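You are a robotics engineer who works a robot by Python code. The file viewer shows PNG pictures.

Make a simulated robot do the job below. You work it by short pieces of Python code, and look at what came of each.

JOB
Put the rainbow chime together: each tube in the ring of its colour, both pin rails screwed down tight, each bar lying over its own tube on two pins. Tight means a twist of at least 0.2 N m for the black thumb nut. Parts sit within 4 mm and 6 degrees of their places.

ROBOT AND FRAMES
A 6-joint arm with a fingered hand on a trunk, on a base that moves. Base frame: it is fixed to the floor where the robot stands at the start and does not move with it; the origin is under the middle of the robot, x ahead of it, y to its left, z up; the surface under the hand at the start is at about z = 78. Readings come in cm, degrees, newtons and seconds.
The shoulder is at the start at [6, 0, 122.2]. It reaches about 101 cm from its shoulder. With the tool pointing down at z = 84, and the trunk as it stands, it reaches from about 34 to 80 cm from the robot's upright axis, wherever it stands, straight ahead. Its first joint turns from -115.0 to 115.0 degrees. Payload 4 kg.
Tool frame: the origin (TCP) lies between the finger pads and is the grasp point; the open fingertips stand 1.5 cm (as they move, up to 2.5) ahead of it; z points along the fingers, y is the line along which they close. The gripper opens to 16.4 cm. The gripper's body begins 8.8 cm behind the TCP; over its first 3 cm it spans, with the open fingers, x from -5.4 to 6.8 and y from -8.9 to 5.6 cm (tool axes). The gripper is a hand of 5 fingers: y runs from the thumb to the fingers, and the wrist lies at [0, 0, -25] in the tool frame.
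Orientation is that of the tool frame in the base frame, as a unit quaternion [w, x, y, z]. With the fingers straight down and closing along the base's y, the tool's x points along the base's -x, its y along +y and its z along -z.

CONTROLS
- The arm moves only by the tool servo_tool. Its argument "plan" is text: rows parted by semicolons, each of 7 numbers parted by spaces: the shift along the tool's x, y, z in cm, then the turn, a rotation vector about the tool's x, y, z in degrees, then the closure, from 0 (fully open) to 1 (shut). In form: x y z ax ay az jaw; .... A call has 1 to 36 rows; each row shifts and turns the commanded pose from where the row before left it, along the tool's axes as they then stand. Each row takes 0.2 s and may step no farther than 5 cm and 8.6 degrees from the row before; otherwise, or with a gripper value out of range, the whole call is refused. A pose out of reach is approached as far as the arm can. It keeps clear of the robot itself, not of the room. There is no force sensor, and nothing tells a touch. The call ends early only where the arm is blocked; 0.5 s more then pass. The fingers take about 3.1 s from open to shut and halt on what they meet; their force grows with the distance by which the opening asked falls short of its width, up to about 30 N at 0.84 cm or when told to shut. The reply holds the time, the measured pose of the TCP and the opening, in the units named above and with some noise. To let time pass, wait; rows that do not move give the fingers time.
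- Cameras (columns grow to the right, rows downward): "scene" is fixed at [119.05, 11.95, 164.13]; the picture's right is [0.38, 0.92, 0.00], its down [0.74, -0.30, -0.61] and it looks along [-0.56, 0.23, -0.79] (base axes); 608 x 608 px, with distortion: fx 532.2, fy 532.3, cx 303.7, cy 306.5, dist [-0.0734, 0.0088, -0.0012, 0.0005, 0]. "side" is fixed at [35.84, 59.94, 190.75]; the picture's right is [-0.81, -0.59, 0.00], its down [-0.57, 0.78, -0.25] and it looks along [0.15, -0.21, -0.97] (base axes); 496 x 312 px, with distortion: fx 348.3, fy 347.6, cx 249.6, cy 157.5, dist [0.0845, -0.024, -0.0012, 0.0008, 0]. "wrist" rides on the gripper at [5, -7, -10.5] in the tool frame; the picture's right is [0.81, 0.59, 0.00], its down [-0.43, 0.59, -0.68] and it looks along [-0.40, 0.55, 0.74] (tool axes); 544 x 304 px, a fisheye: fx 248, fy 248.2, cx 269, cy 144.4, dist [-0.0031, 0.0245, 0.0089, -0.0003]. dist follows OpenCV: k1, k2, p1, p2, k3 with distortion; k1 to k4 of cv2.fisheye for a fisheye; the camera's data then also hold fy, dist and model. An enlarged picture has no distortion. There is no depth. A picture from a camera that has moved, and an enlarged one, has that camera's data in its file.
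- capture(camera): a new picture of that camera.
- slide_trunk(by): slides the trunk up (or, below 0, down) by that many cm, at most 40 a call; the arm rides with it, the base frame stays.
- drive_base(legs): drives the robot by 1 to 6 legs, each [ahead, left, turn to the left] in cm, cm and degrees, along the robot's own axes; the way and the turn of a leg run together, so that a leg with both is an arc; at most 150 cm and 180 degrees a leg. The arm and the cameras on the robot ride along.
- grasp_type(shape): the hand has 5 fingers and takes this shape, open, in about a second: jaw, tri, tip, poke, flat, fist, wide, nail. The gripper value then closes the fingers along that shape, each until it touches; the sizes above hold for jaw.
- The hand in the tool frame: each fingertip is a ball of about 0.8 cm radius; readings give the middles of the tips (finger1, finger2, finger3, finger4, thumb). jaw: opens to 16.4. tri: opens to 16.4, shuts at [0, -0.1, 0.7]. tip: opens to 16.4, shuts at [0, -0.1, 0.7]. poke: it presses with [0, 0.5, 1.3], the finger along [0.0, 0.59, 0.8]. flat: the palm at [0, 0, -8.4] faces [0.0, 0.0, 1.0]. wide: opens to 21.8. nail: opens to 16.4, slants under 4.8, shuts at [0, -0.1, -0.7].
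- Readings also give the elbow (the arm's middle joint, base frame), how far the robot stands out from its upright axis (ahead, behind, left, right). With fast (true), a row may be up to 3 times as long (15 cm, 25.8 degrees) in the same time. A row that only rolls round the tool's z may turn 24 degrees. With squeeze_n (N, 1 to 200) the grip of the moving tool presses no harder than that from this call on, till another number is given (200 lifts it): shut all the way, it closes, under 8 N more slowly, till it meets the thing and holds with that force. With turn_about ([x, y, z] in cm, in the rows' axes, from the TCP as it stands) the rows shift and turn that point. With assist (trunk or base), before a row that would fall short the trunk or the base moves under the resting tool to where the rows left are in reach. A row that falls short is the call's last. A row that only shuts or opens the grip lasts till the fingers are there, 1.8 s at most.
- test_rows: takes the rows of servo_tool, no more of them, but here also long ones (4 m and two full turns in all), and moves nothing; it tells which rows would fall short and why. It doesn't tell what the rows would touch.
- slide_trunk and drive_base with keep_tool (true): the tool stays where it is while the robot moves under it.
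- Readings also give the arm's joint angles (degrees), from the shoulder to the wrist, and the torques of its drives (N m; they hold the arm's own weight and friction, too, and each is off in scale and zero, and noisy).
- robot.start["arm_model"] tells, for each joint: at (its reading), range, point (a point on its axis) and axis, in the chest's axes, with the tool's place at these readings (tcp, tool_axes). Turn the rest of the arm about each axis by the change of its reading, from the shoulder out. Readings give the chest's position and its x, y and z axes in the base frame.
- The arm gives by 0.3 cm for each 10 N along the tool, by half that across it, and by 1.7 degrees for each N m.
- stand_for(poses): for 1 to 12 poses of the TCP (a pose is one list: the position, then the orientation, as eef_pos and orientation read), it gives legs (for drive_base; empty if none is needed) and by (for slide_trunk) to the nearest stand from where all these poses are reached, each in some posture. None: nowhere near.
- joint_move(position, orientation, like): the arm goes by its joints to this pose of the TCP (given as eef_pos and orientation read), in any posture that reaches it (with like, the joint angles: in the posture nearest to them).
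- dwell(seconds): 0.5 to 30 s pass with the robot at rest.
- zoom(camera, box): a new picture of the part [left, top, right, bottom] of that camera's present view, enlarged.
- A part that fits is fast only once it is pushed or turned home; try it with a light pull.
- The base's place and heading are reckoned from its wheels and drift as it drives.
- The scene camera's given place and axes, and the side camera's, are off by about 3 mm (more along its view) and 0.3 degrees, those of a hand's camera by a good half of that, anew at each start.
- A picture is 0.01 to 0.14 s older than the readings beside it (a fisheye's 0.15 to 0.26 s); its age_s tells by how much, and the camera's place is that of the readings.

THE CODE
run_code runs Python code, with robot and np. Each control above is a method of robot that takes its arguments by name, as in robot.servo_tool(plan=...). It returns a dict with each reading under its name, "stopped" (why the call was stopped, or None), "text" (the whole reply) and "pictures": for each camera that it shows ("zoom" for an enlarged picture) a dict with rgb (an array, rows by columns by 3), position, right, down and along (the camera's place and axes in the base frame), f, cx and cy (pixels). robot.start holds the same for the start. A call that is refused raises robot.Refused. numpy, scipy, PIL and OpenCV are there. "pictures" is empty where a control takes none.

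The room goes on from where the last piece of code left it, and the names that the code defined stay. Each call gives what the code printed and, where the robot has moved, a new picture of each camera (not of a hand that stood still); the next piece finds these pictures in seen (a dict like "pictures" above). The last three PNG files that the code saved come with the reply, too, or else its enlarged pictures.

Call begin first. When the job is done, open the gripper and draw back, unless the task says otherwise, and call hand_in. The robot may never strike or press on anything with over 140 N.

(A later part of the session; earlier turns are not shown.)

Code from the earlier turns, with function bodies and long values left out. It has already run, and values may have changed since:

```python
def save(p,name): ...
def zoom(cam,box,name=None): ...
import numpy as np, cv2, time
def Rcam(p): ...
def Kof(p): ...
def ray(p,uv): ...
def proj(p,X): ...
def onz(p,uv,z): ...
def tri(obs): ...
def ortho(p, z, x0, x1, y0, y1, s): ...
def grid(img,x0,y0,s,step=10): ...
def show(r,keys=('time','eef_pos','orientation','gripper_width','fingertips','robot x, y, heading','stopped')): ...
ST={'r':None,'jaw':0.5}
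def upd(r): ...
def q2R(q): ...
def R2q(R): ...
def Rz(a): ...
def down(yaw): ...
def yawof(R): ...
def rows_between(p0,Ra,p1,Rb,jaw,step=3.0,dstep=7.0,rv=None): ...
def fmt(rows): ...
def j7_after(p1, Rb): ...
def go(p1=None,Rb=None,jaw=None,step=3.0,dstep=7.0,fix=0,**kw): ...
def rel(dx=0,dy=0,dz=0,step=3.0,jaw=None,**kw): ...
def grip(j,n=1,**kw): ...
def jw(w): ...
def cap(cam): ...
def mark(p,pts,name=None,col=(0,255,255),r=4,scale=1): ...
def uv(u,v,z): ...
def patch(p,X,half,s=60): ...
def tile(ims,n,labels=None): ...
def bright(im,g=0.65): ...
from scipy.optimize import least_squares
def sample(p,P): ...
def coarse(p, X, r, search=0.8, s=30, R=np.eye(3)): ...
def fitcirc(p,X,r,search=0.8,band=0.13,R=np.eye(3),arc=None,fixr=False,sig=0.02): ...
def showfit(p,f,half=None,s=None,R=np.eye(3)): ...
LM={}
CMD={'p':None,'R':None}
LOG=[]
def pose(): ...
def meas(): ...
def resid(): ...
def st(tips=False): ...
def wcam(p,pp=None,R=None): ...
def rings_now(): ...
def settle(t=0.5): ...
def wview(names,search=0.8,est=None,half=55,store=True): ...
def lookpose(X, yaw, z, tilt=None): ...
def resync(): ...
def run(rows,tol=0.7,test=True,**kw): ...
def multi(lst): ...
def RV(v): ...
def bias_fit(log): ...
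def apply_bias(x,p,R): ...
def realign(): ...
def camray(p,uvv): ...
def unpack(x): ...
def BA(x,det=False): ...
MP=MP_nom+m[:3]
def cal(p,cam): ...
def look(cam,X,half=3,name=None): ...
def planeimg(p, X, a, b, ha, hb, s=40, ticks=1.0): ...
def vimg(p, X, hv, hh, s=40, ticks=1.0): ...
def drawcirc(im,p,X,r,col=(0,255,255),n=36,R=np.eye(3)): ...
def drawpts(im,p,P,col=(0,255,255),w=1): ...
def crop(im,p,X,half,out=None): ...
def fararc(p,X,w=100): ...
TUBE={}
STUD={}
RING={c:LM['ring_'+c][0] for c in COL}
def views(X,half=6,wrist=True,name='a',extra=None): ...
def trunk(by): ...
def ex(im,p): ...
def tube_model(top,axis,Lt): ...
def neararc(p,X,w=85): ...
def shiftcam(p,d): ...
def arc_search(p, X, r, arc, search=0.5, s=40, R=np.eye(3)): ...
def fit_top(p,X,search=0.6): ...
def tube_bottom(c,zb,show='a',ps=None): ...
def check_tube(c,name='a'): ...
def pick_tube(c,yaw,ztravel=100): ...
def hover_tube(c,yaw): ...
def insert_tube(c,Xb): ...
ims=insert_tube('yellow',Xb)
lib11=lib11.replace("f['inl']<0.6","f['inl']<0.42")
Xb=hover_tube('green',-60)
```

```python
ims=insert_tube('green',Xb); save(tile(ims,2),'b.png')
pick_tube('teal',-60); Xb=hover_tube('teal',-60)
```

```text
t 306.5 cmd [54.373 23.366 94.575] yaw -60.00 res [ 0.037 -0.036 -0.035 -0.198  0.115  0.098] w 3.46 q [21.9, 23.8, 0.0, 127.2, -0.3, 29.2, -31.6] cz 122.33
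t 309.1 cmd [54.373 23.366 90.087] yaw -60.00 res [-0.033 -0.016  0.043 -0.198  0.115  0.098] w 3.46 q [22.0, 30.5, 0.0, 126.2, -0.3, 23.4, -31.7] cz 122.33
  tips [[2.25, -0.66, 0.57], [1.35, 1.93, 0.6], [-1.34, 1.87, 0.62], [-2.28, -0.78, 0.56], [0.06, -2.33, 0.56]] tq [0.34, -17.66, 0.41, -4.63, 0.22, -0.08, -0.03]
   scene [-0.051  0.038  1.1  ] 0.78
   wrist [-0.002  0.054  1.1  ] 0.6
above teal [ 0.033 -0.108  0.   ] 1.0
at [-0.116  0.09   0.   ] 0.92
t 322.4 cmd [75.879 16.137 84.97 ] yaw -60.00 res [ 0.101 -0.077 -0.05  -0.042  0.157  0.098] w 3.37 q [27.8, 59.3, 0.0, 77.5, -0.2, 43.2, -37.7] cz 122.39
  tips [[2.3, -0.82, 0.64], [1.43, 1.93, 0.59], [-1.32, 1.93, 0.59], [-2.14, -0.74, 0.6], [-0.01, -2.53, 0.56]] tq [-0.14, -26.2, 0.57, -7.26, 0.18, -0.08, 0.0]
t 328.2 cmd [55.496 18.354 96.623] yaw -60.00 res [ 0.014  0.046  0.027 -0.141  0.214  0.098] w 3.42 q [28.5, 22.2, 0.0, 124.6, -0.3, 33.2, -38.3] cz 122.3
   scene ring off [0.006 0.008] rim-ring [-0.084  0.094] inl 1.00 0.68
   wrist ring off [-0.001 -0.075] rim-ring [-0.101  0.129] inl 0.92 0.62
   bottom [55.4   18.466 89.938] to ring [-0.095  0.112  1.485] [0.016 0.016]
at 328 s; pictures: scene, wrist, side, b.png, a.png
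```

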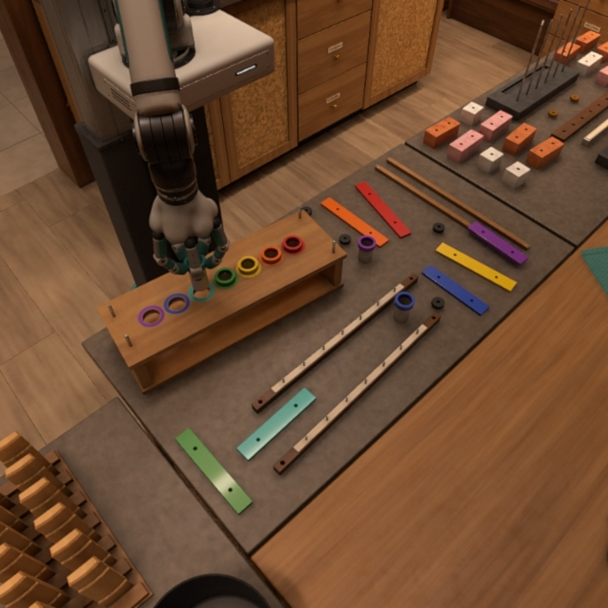

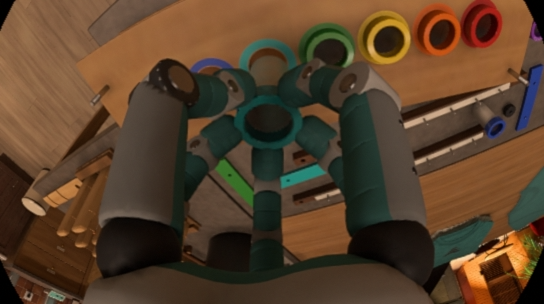

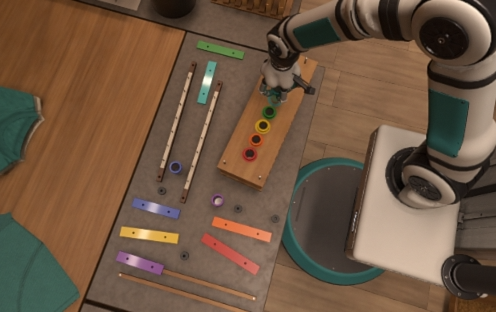

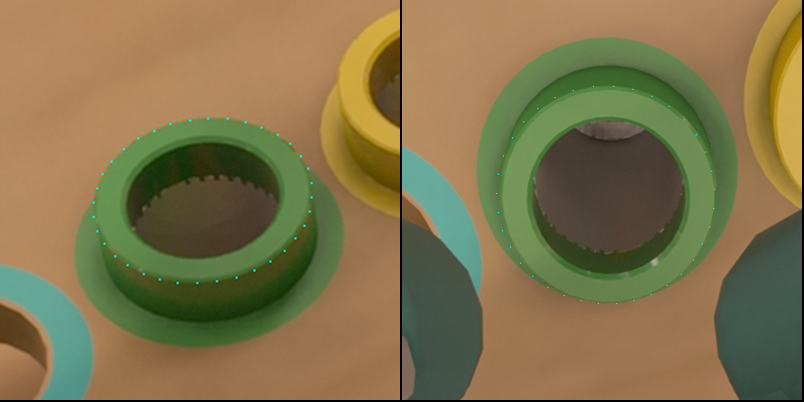

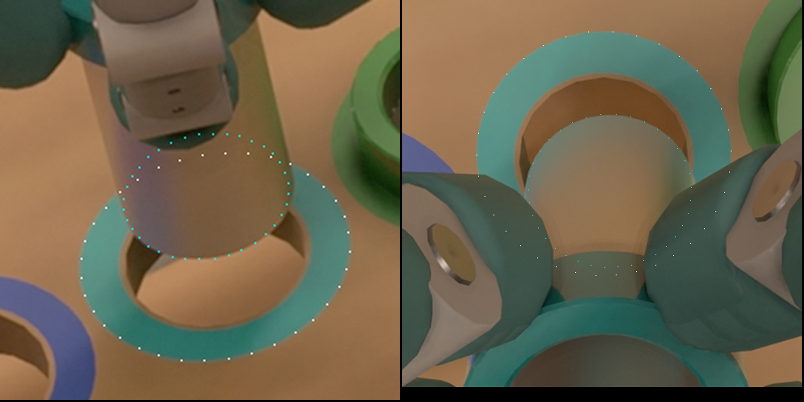

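```python
ims=insert_tube('teal',Xb); save(tile(ims,2),'b.png')
pick_tube('blue',-60); Xb=hover_tube('blue',-60)
```

```text
t 330.4 cmd [55.591 18.242 93.923] yaw -60.00 res [ 0.049  0.098  0.067 -0.141  0.214  0.098] w 3.42 q [28.7, 26.1, 0.0, 124.1, -0.3, 29.9, -38.4] cz 122.3
t 332.7 cmd [55.591 18.242 90.073] yaw -60.00 res [ 0.019  0.008  0.087 -0.141  0.214  0.098] w 3.42 q [28.7, 31.9, 0.0, 123.2, -0.3, 25.0, -38.4] cz 122.45
  tips [[2.3, -0.82, 0.64], [1.43, 1.93, 0.59], [-1.43, 1.96, 0.6], [-2.14, -0.74, 0.6], [-0.01, -2.53, 0.56]] tq [-0.2, -18.38, 0.51, -5.33, 0.26, -0.01, -0.12]
   scene [0.029 0.008 1.1  ] 0.77
   wrist [-0.022 -0.034  1.1  ] 0.58
above blue [0.145 0.048 0.   ] 0.8
at [-0.072 -0.062  0.   ] 0.77
t 346.6 cmd [68.554 53.881 84.404] yaw -60.00 res [-0.084  0.139  0.046 -0.141  0.214  0.098] w 4.0 q [-7.9, 59.1, 0.0, 79.1, -0.1, 41.9, -2.0] cz 122.39
  tips [[2.33, -0.7, 0.39], [1.47, 1.98, 0.47], [-1.27, 1.95, 0.4], [-2.24, -0.73, 0.49], [0.0, -2.43, 0.48]] tq [-0.05, -25.95, 0.56, -7.21, 0.2, -0.05, -0.07]
Traceback (most recent call last):
  File "code42", line 3, in <module>
    pick_tube('blue',-60); Xb=hover_tube('blue',-60)
    ~~~~~~~~~^^^^^^^^^^^^
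RuntimeError: odd width
at 347 s; pictures: scene, wrist, side, b.png
```

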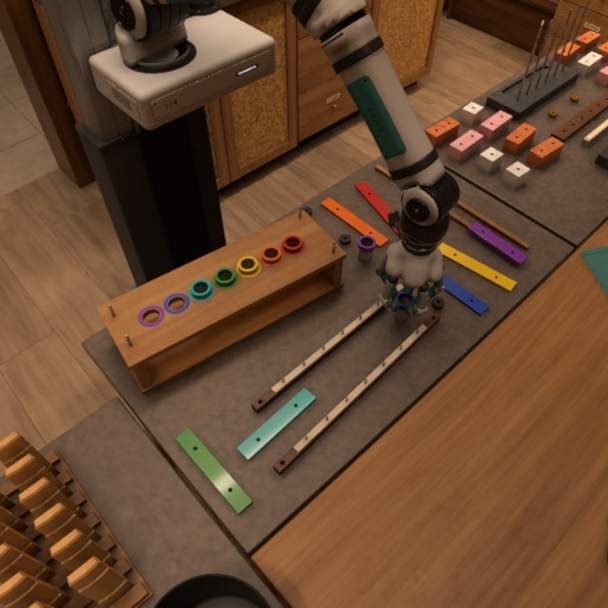

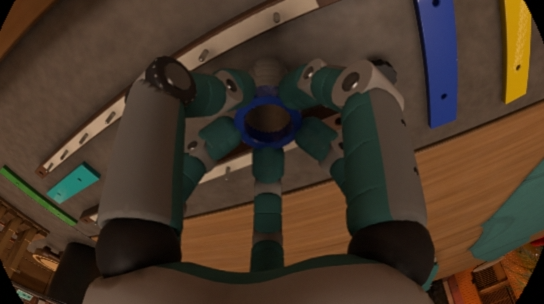

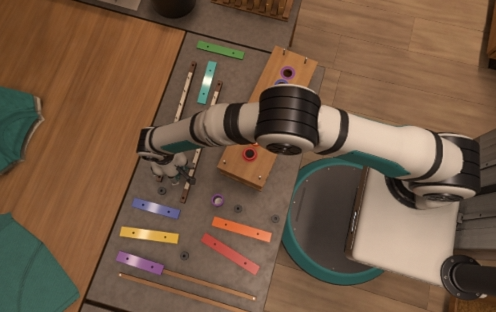

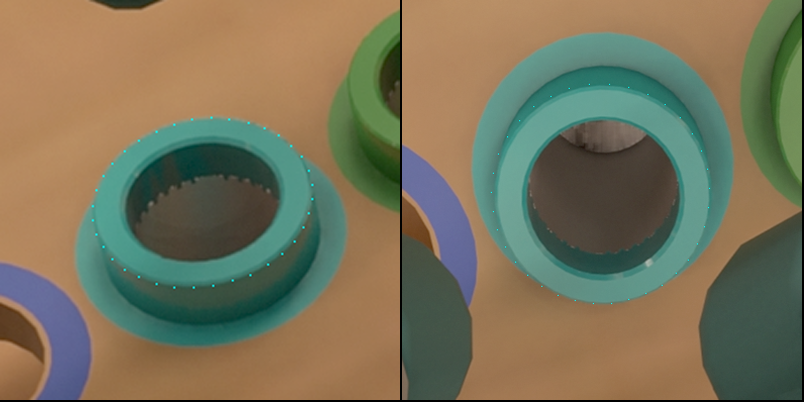

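```python
grip(jw(2.8),4); st(True)
ps=views(TUBE['blue'],5,name='b')
```

```text
t 347.5 cmd [68.554 53.881 84.404] yaw -60.00 res [-0.074  0.139  0.056 -0.141  0.214  0.098] w 3.97 q [-7.9, 59.1, 0.0, 79.2, -0.1, 41.9, -2.0] cz 122.39
  tips [[2.33, -0.7, 0.39], [1.47, 1.98, 0.47], [-1.27, 1.95, 0.4], [-2.24, -0.73, 0.49], [0.0, -2.43, 0.48]] tq [-0.41, -25.72, 0.65, -7.76, 0.19, 0.04, -0.01]
at 348 s; pictures: scene, wrist, side, b.png
```

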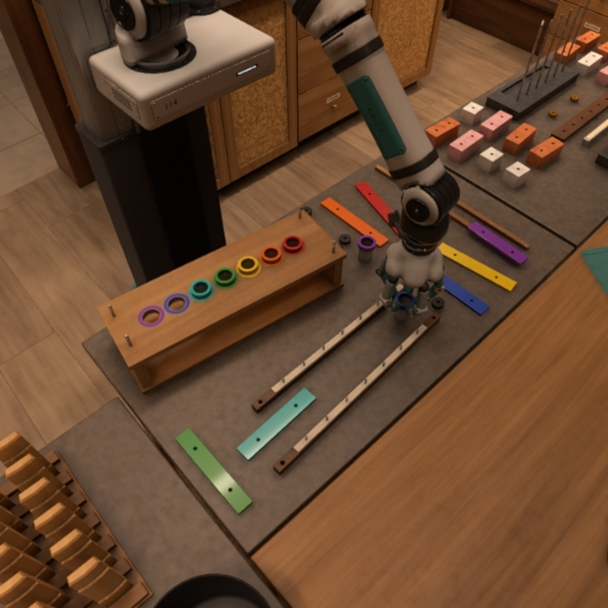

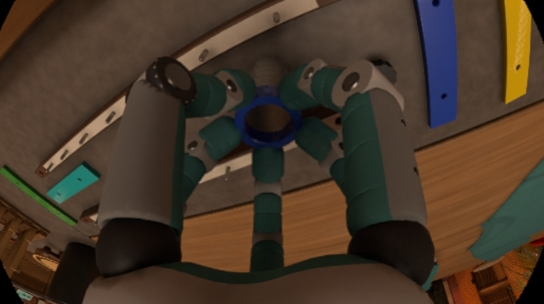

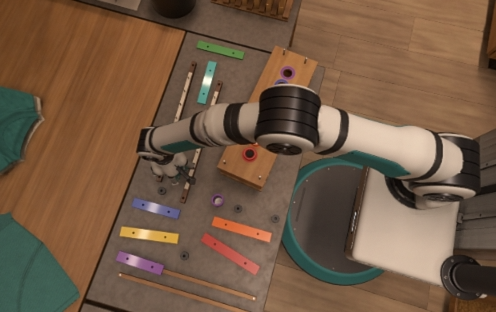

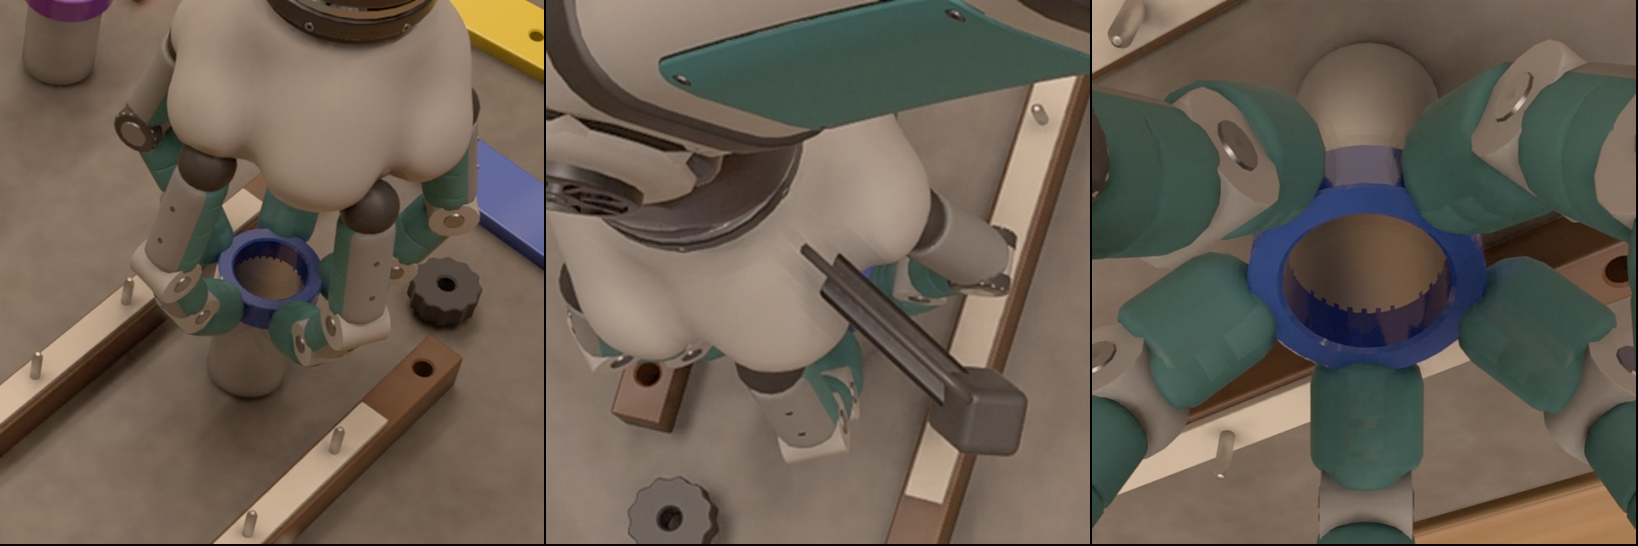

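```python
rel(dz=1.5,step=0.6); settle(); st(True)
X=CMD['p']-[0,0,0.28]; p=look('wrist',X,4); f=fit_top(p,X,0.4); print(f['X']-X,f['inl'])
if np.linalg.norm(f['X']-X)<0.3: Xb=hover_tube('blue',-60)
```

```text
t 349.0 cmd [68.554 53.881 85.904] yaw -60.00 res [-0.094  0.029 -0.154 -0.141  0.214  0.098] w 3.97 q [-8.0, 57.4, 0.0, 79.8, -0.1, 42.8, -2.0] cz 122.39
  tips [[2.27, -0.78, 0.45], [1.41, 1.87, 0.5], [-1.27, 1.95, 0.4], [-2.24, -0.73, 0.49], [0.03, -2.5, 0.5]] tq [-0.16, -25.55, 0.35, -7.74, 0.19, 0.02, -0.04]
[-0.059 -0.013  0.   ] 0.6166666666666667
t 355.5 cmd [56.533 13.477 96.052] yaw -60.00 res [ 0.037  0.053 -0.012 -0.141  0.214  0.098] w 3.94 q [34.6, 25.5, 0.0, 120.7, -0.3, 33.9, -44.4] cz 122.22
   scene ring off [-0.003 -0.001] rim-ring [ 0.125 -0.008] inl 1.00 0.53
   wrist ring off [-0.074 -0.034] rim-ring [-0.043 -0.01 ] inl 0.87 0.63
   bottom [56.552 13.466 89.823] to ring [ 0.02  -0.012  1.375] [0.005 0.005]
at 356 s; pictures: scene, wrist, side, a.png
```

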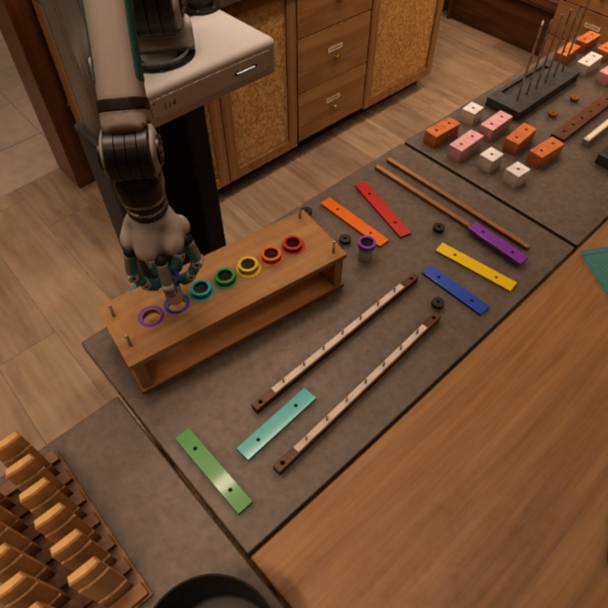

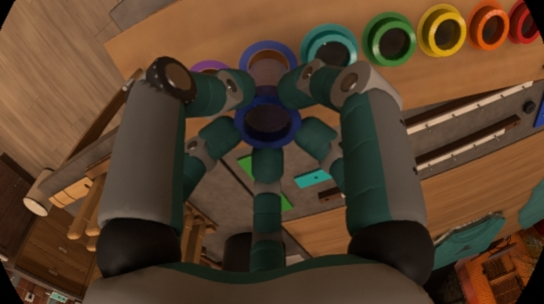

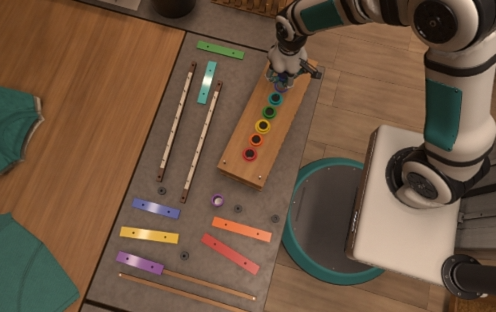

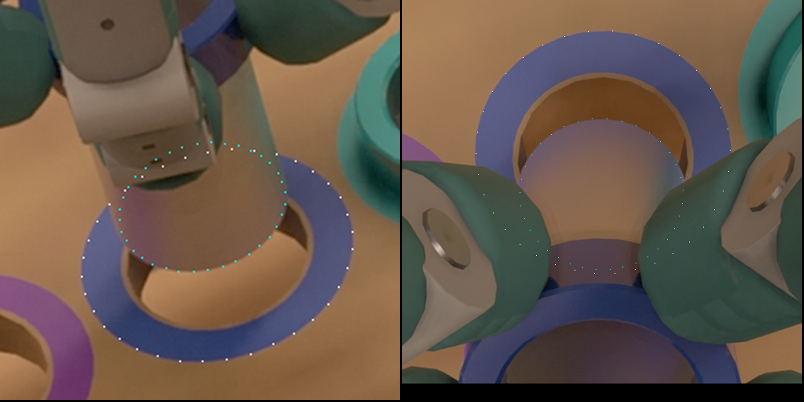

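```python
lib11=lib11.replace("<3.9:","<4.15:"); exec(lib11)
ims=insert_tube('blue',Xb); save(tile(ims,2),'b.png')
pick_tube('purple',-96); Xb=hover_tube('purple',-60)
```

```text
t 358.1 cmd [56.513 13.489 93.352] yaw -60.00 res [ 0.007 -0.019  0.088  0.015  0.256  0.098] w 3.89 q [34.6, 28.9, 0.0, 120.6, -0.3, 30.6, -44.4] cz 122.22
t 360.3 cmd [56.513 13.489 90.068] yaw -60.00 res [ 0.007  0.051 -0.048  0.015  0.256  0.098] w 3.89 q [34.6, 33.7, 0.0, 119.8, -0.3, 26.6, -44.3] cz 122.22
  tips [[2.17, -0.73, 0.56], [1.4, 1.82, 0.54], [-1.4, 1.93, 0.45], [-2.24, -0.73, 0.49], [0.03, -2.5, 0.5]] tq [-0.34, -18.53, 1.15, -5.62, 0.06, -0.04, -0.12]
   scene [-0.044  0.07   1.1  ] 0.87
   wrist [0.008 0.081 1.1  ] 0.62
above purple [0.066 0.063 0.   ] 0.93
at [0.118 0.065 0.   ] 0.97
t 374.9 cmd [51.64  54.305 83.796] yaw -96.00 res [-0.15   0.025 -0.046 -0.323  0.017  0.085] w 3.46 q [-18.0, 45.6, 0.0, 110.3, -0.6, 24.2, 44.5] cz 122.23
  tips [[2.25, -0.81, 0.58], [1.39, 1.91, 0.59], [-1.48, 2.0, 0.58], [-2.21, -0.64, 0.56], [0.05, -2.28, 0.66]] tq [-0.15, -20.92, 0.27, -5.27, 0.25, 0.0, -0.11]
t 383.2 cmd [57.567  8.599 95.445] yaw -60.00 res [ 0.033  0.041  0.125 -0.099  0.058  0.353] w 3.37 q [40.1, 28.7, 0.0, 116.3, -0.1, 35.1, -50.2] cz 122.44
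   scene ring off [0.015 0.001] rim-ring [-0.007  0.176] inl 1.00 0.67
   wrist ring off [ 0.011 -0.119] rim-ring [0.068 0.2  ] inl 0.82 0.63
   bottom [57.606  8.791 90.004] to ring [0.039 0.191 1.554] [0.012 0.012]
at 383 s; pictures: scene, wrist, side, b.png, a.png
```

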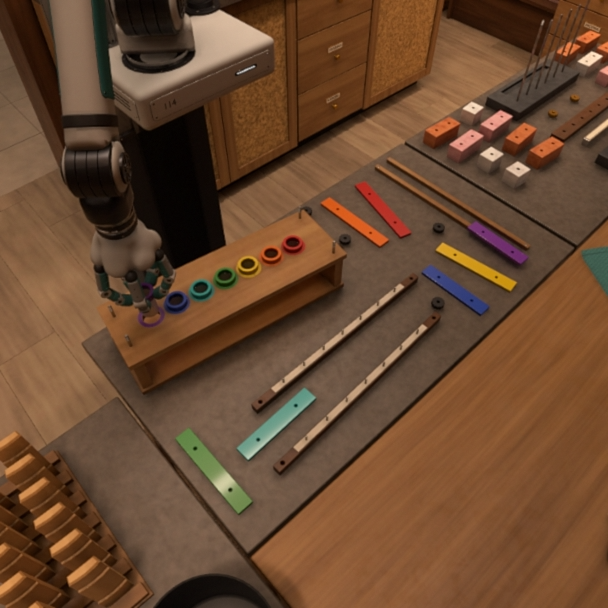

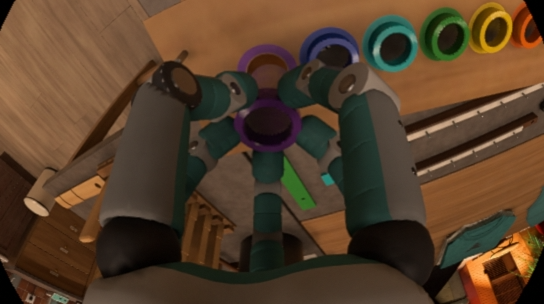

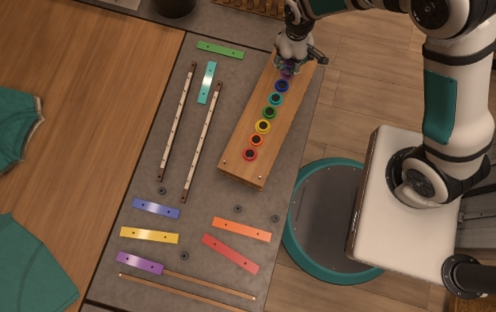

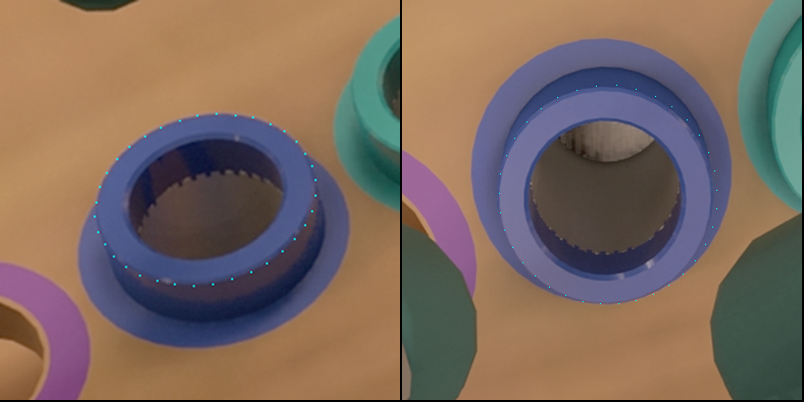

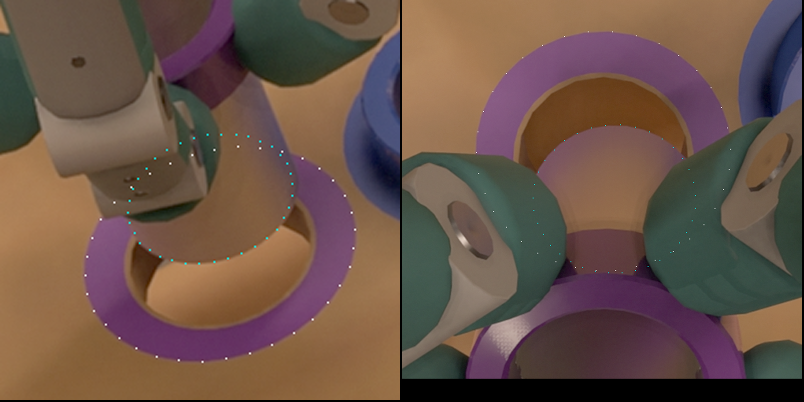

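```python
ims=insert_tube('purple',Xb)
go([50,6,110]); st(); print(bias_fit(LOG),len(LOG))
p1=look('scene',RING['orange'],9); p2=look('scene',RING['blue'],9)
save(tile([bright(p1['rgb']),bright(p2['rgb'])],2),'a.png')
for c in STUD:
    p=look('scene',STUD[c],3); f=fitcirc(p,STUD[c],0.205,0.3,band=0.07); print(c,f['X']-STUD[c],f['inl'])
for n in ['railA0','railA1','railB0','railB1']:
    p=look('scene',LM[n][0],3); f=fitcirc(p,LM[n][0],0.36,0.4); print(n,f['X']-LM[n][0],f['inl'])
```

```text
t 385.3 cmd [57.528  8.408 92.745] yaw -60.00 res [-0.058  0.152  0.025 -0.099  0.058  0.353] w 3.37 q [40.2, 32.2, 0.0, 115.8, -0.2, 32.0, -50.2] cz 122.44
t 387.3 cmd [57.528  8.408 90.069] yaw -60.00 res [ 0.002  0.042  0.011 -0.042  0.157  0.353] w 3.37 q [40.2, 35.9, 0.0, 115.2, -0.2, 29.0, -50.3] cz 122.44
  tips [[2.28, -0.75, 0.6], [1.39, 1.91, 0.59], [-1.38, 1.96, 0.53], [-2.21, -0.64, 0.56], [0.03, -2.17, 0.54]] tq [-0.13, -19.74, 0.46, -6.12, 0.21, -0.05, -0.13]
   scene [-0.008 -0.044  1.1  ] 0.82
   wrist [-0.08  -0.093  1.1  ] 0.68
t 392.5 cmd [ 50.   6. 110.] yaw -60.00 res [-0.05   0.13   0.19  -0.099  0.058  0.353] w 5.08 q [47.0, 4.7, 0.0, 123.6, -0.1, 51.7, -57.2] cz 122.44
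(array([-0.009,  0.033,  0.011, -0.134,  0.12 ,  0.078]), array([1.053, 1.106, 1.021, 0.673, 0.607, 0.728])) 108
RN [ 0.019 -0.004  0.   ] 1.0
RF [0.002 0.002 0.   ] 1.0
PN [-0.016 -0.013  0.   ] 1.0
PF [-0.004  0.001  0.   ] 1.0
railA0 [ 0.01  -0.011  0.   ] 1.0
railA1 [ 0.012 -0.005  0.   ] 0.8111111111111111
railB0 [ 0.007 -0.022  0.   ] 1.0
railB1 [0.011 0.002 0.   ] 0.9777777777777777
at 393 s; pictures: scene, wrist, side, a.png
```

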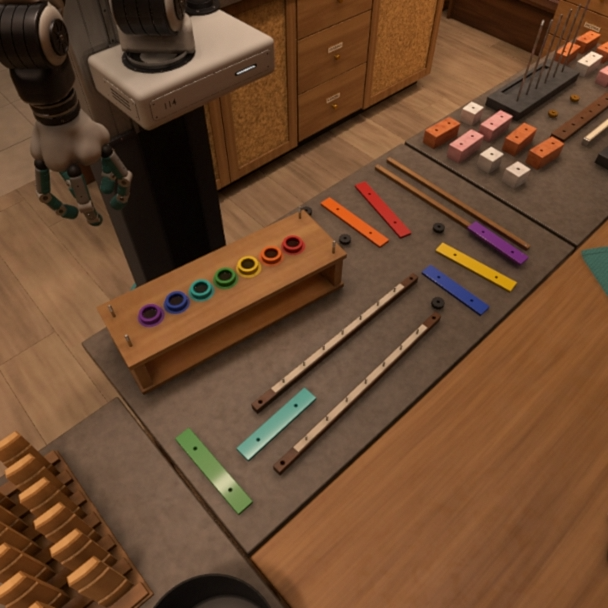

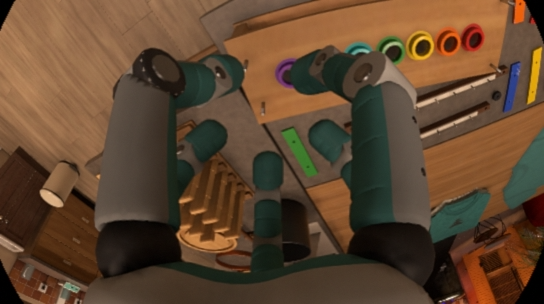

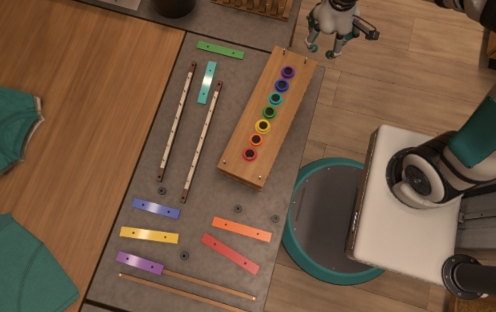

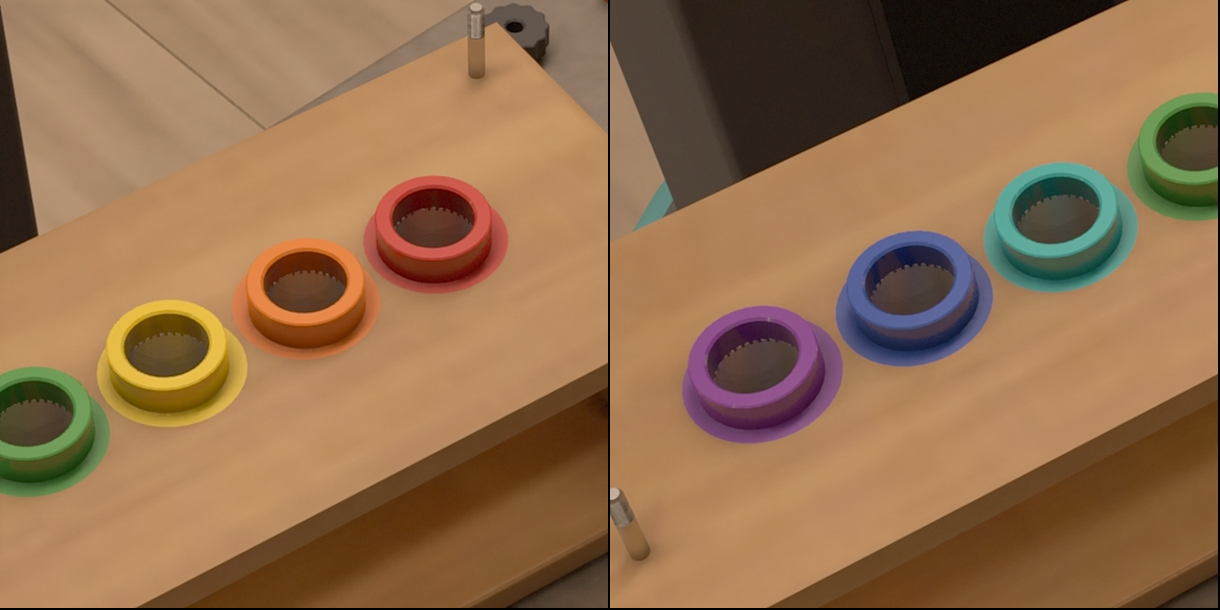

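```python
print(realign())
upd(robot.grasp_type(shape='tri')); ST['jaw']=0
go([66,36,104],-10,jaw=jw(3.5)); settle(); st(True)
p0,Rt=pose(); Xc=p0+Rt@np.array([4,-5.6,-9])
psc=look('scene',Xc,14); psd=look('side',Xc,16)
ims=[]
for p in (psc,psd):
    im=bright(p['rgb']).copy(); drawpts(im,p,[p0+Rt@MP],(255,0,0),3); drawpts(im,p,[p0],(0,255,0),3)
    drawpts(im,p,[p0+Rt@np.array(t) for t in ST['r']['fingertips']],(255,255,0),2); ims.append(im)
save(tile(ims,2),'a.png')
```

```text
(array([-0.009,  0.033,  0.011, -0.134,  0.12 ,  0.078]), array([1.053, 1.106, 1.021, 0.673, 0.607, 0.728]), 108)
t 397.5 cmd [ 66.  36. 104.] yaw -10.00 res [ 0.07   0.12   0.02   0.218 -0.134 -0.098] w 3.49 q [7.9, 27.7, 0.0, 101.7, 0.3, 50.5, -68.0] cz 122.42
  tips [[11.29, -3.72, -1.08], [1.45, 2.12, 0.69], [-1.46, 1.97, 0.68], [-11.27, -3.63, -1.09], [-0.02, -2.61, 0.75]] tq [-0.03, -19.76, 0.07, -7.92, 0.15, -0.09, -0.06]
at 398 s; pictures: scene, wrist, side, a.png
```

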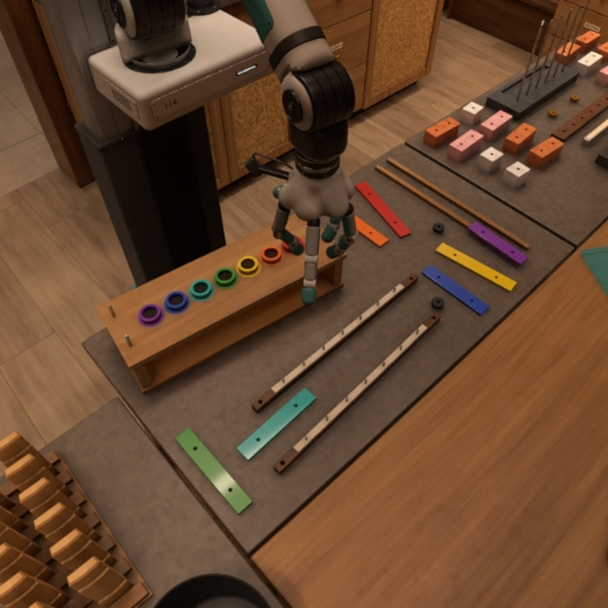

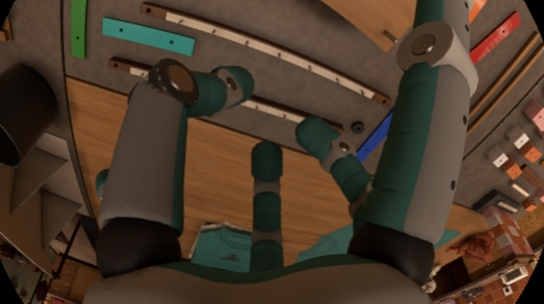

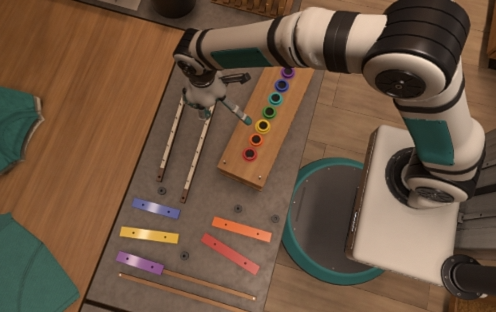

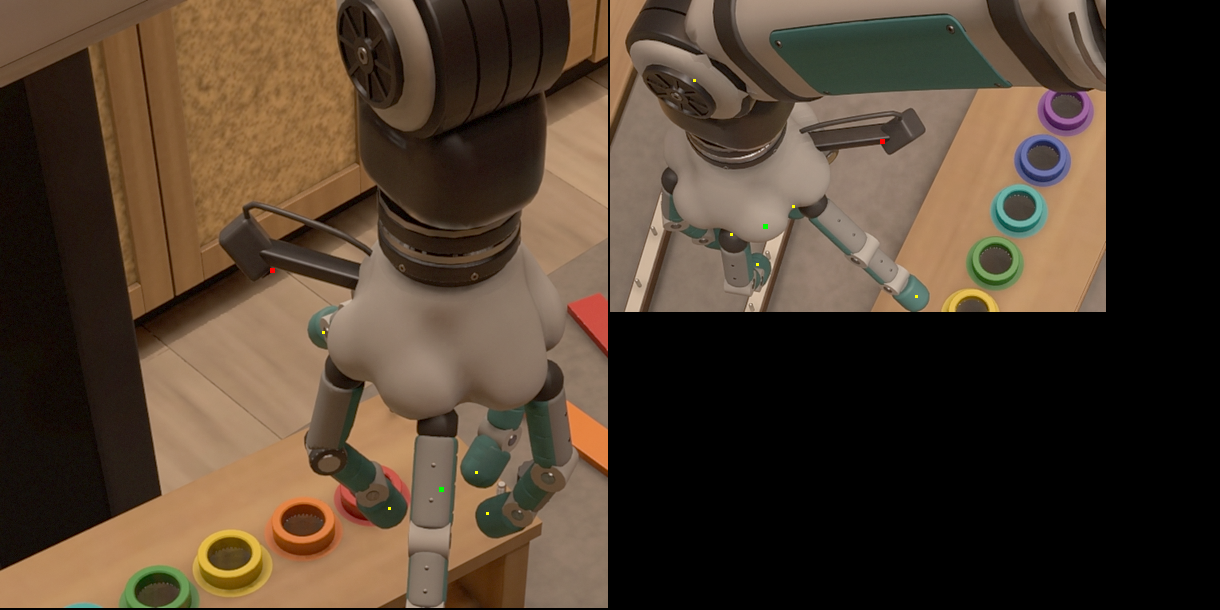

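```python
def railpose(a):
    h0,h1=LM['rail%s0'%a][0],LM['rail%s1'%a][0]; d=h0-h1
    return (h0+h1)/2,np.degrees(np.arctan2(d[1],d[0]))-180
def railmodel(h0,h1):
    # h0,h1: hole centres at the rail's top face
    d=(h0-h1)/np.linalg.norm(h0-h1); n=np.cross(d,[0,0,1.]); n/=np.linalg.norm(n); up=np.cross(n,d); c=(h0+h1)/2
    def ex(im,p):
        t=np.arange(-21.9,21.91,0.3)[:,None]
        for s in (-1,1): drawpts(im,p,c+t*d+s*0.75*n)
        drawpts(im,p,c+np.arange(-15,16,5.)[:,None]*d+up*1.6,(255,0,0),2)
        for h in (h0,h1): drawcirc(im,p,h,0.4,(255,255,0),20)
    return ex
C,yw=railpose('A'); print(C,yw)
go([C[0],C[1],98],yw); go([C[0],C[1],84.5],step=2); settle()
exA=railmodel(LM['railA0'][0]+[0,0,.04],LM['railA1'][0]+[0,0,.04])
ps=views(C,7,extra=exA); st()
```

```text
[68.756 40.878 79.848] -68.84300692672468
t 402.2 cmd [68.756 40.879 84.5  ] yaw -68.84 res [ 0.004  0.001 -0.25  -0.095  0.065  0.192] w 3.49 q [3.7, 53.6, 0.0, 91.0, 0.2, 35.3, -5.1] cz 122.25
at 402 s; pictures: scene, wrist, side, a.png
```

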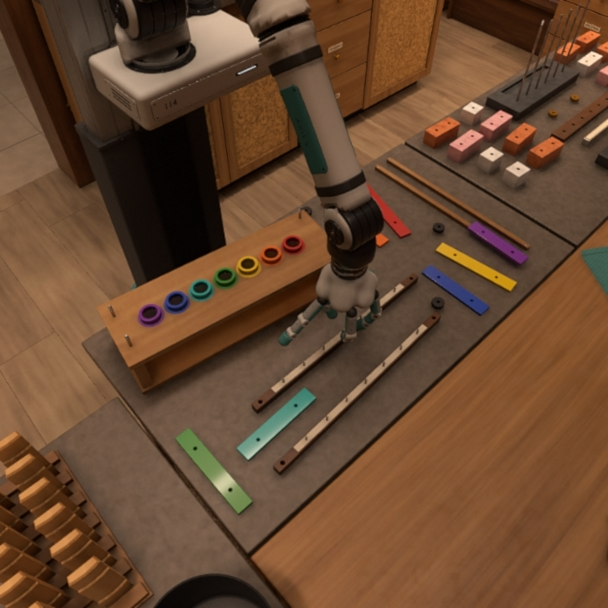

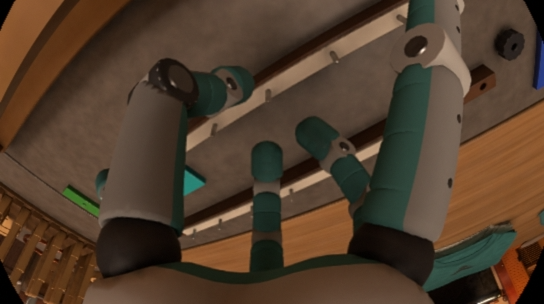

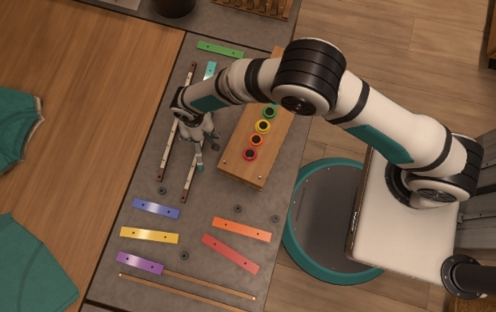

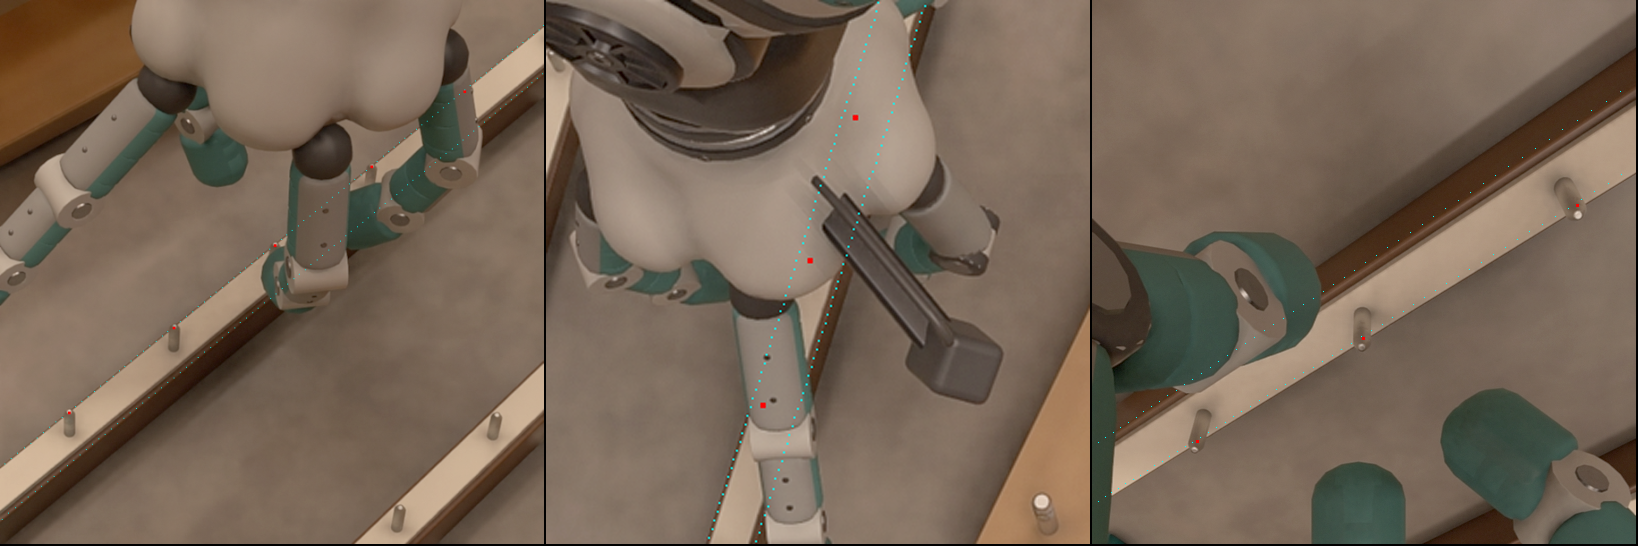

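```python
go([C[0]+0.05,C[1]+0.05,80.08],step=1); settle(); st(True)
ps=views(C,5,extra=exA,name='a')
grip(jw(2.3),squeeze_n=20); grip(1.0,2); st(True)
ps=views(C,5,extra=exA,name='b')
```

```text
t 404.0 cmd [68.806 40.929 80.08 ] yaw -68.84 res [-0.126  0.081 -0.07  -0.095  0.065  0.192] w 3.49 q [3.7, 59.1, 0.0, 88.4, 0.2, 32.4, -5.1] cz 122.25
  tips [[10.83, -3.53, -0.68], [1.45, 2.12, 0.69], [-1.46, 1.97, 0.68], [-11.27, -3.63, -1.09], [-0.02, -2.61, 0.75]] tq [0.05, -24.71, 0.47, -6.47, 0.24, 0.05, -0.02]
t 406.6 cmd [68.806 40.929 80.08 ] yaw -68.84 res [-0.106  0.071 -0.08  -0.095  0.065  0.192] w 1.42 q [3.7, 59.1, 0.0, 88.3, 0.2, 32.5, -5.1] cz 122.25
  tips [[9.97, -3.32, 0.0], [0.7, 1.26, 0.59], [-0.71, 1.25, 0.6], [-9.81, -3.15, 0.01], [0.02, -1.42, 0.57]] tq [-0.18, -25.64, 0.64, -6.65, 0.22, 0.0, -0.11]
at 407 s; pictures: scene, wrist, side, a.png, b.png
```

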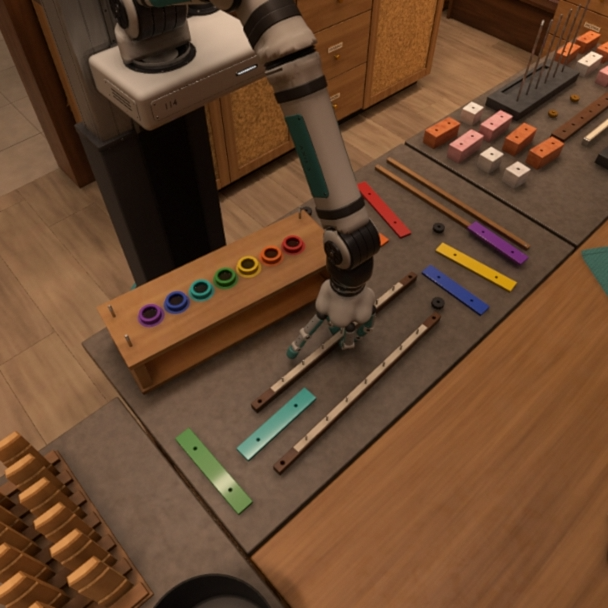

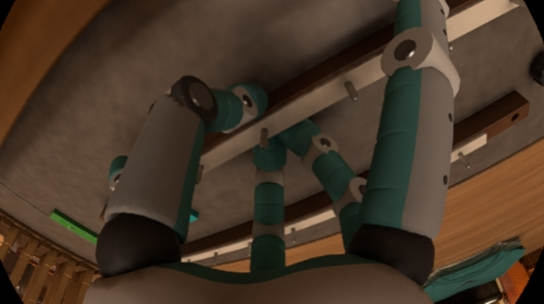

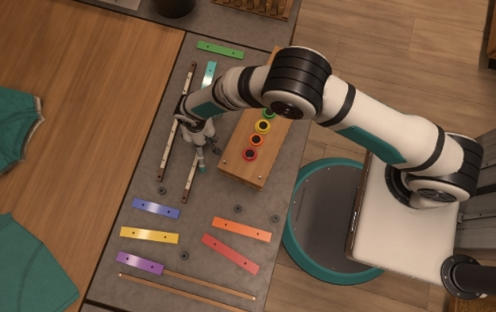

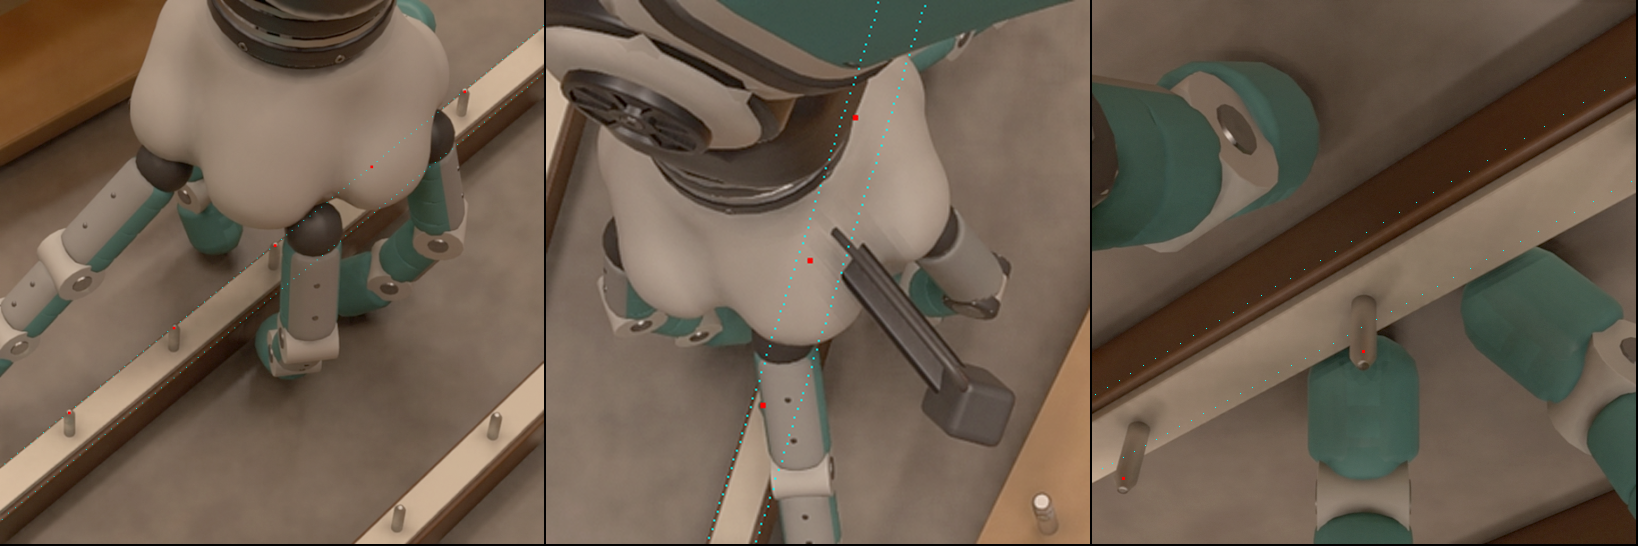

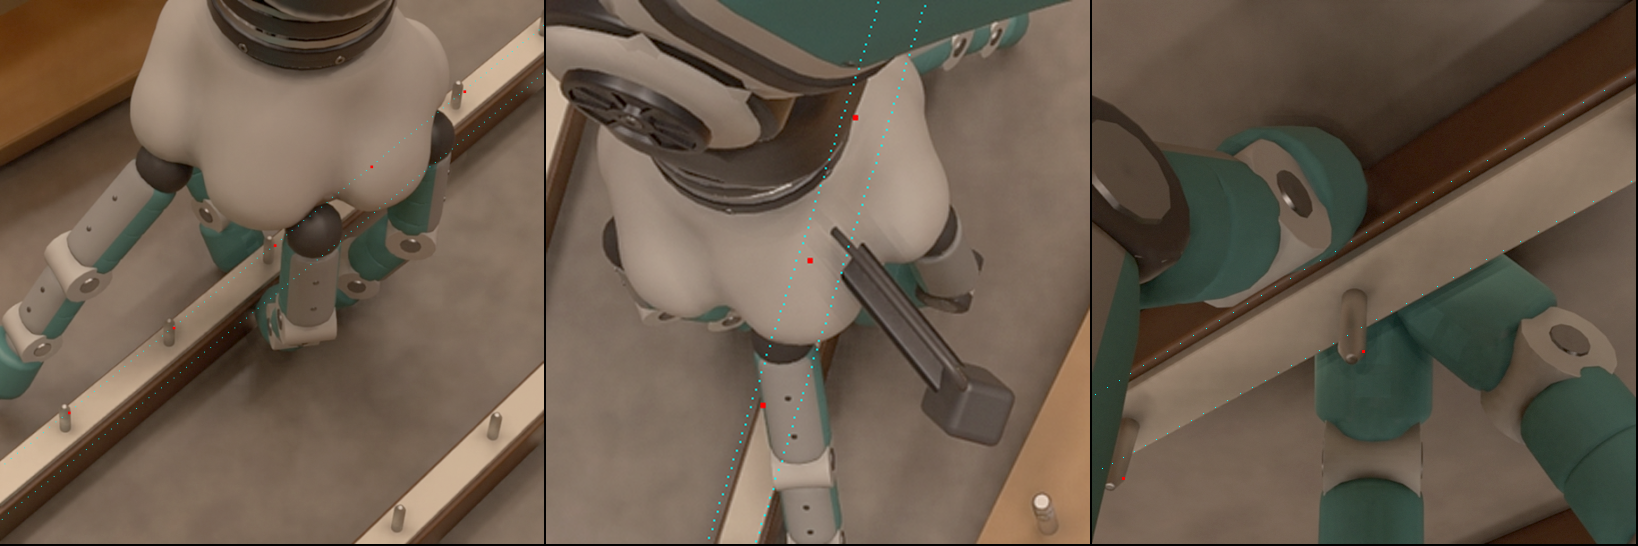

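```python
lib12=r'''
def find_hole(cam,X,r,search=1.0,half=3.0,p=None):
    if p is None: p=look(cam,X,half)
    # darkest disc against its surround, then the edge
    s=30; h=search+r+0.5; g=np.arange(-h,h+1e-6,1/s); A,B=np.meshgrid(g,g,indexing='ij')
    im,ok=sample(p,np.array(X)+np.stack([A,B,0*A],-1)); v=np.log(im.max(2)+8)
    k=np.arange(-int((r+0.25)*s),int((r+0.25)*s)+1)/s; a,b=np.meshgrid(k,k,indexing='ij'); rr=np.hypot(a,b)
    inner=(rr<r*0.9).astype(np.float32); inner/=inner.sum(); mi=cv2.filter2D(v,-1,inner); sc=None
    for q in range(6):
        an=(np.degrees(np.arctan2(b,a))-60*q)%360<60; o=((rr>r+0.1)&(rr<r+0.25)&an).astype(np.float32); o/=o.sum()
        d=cv2.filter2D(v,-1,o)-mi; sc=d if sc is None else np.minimum(sc,d)
    sc[np.hypot(A,B)>search]=-9; i,j=np.unravel_index(sc.argmax(),sc.shape)
    X1=np.array(X)+[g[i],g[j],0]
    f=fitcirc(p,X1,r,0,band=0.07,fixr=True)
    if f is None: f=dict(X=X1,r=r,inl=0,uv=proj(p,X1))
    f['score']=float(sc.max()); f['p']=p
    return f
HELD={}
def held_pts():
    p,R=pose(); return [p+R@h for h in HELD['h']]
def measure_rail(search=1.0,show='a',cams=('scene','side')):
    pred=held_pts(); obs=[]; ims=[]; labs=[]
    for i,X in enumerate(pred):
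        for cam in cams:
            f=find_hole(cam,X,0.36,search); good=f['score']>0.3 and f['inl']>0.6
            ims.append(showfit(f['p'],f,2.2,60)); labs.append('%d %s sc%.2f inl%.2f %s'%(i,cam,f['score'],f['inl'],good))
            if good: obs.append((i,f['p'],f['uv']))
    c0=(pred[0]+pred[1])/2
    def res(x):
        H=x.reshape(2,3); out=[]
        for i,p,uvv in obs: out+=list(np.cross(H[i]-p['position'],ray(p,uvv))/0.02)
        out.append((np.linalg.norm(H[0]-H[1])-40.93)/0.02)
        out+=list((H.mean(0)-c0)/0.12); out+=list((H-np.array(pred)).ravel()/1.5)
        return out
    s=least_squares(res,np.array(pred).ravel()); H=s.x.reshape(2,3)
    sd=np.sqrt(np.diag(np.linalg.inv(s.jac.T@s.jac)))
    p,R=pose(); HELD['h']=[R.T@(h-p) for h in H]
    print('  n obs',len(obs),'cost %.1f'%s.cost,'sd',sd); print('  holes',H[0],H[1]); print('  in hand',*HELD['h'])
    if show: save(tile(ims,4,labs),show+'.png')
    return H
'''
open('lib12.py','w').write(lib12); exec(lib12)
p,R=pose(); HELD['h']=[R.T@(LM[n][0]+[-0.15,-0.05,0]-p) for n in ('railA0','railA1')]
H=measure_rail(0.8,'a')
rel(dz=2,step=0.5); settle(); st(True)
H=measure_rail(1.2,'b')
```

```text
n obs 3 cost 0.5 sd [0.016 0.015 0.03  0.051 0.016 0.103]
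  holes [61.047 59.842 80.032] [76.012 21.748 79.821]
  in hand [20.439 -0.41   0.049] [-20.488  -0.202   0.259]
t 408.4 cmd [68.806 40.929 82.08 ] yaw -68.84 res [-0.146  0.231  0.08  -0.095  0.065  0.192] w 1.48 q [3.7, 56.5, 0.0, 89.5, 0.2, 33.9, -5.1] cz 122.25
  tips [[8.88, -2.95, 0.45], [0.69, 1.07, 0.61], [-0.66, 1.13, 0.51], [-9.45, -3.08, 0.44], [-0.01, -1.48, 0.59]] tq [-0.24, -24.03, 0.33, -6.96, 0.24, -0.02, -0.05]
  n obs 3 cost 0.7 sd [0.016 0.015 0.03  0.053 0.016 0.103]
  holes [61.163 59.893 82.292] [75.953 21.739 81.796]
  in hand [20.445 -0.283 -0.211] [-20.476  -0.26    0.284]
at 408 s; pictures: scene, wrist, side, a.png, b.png
```

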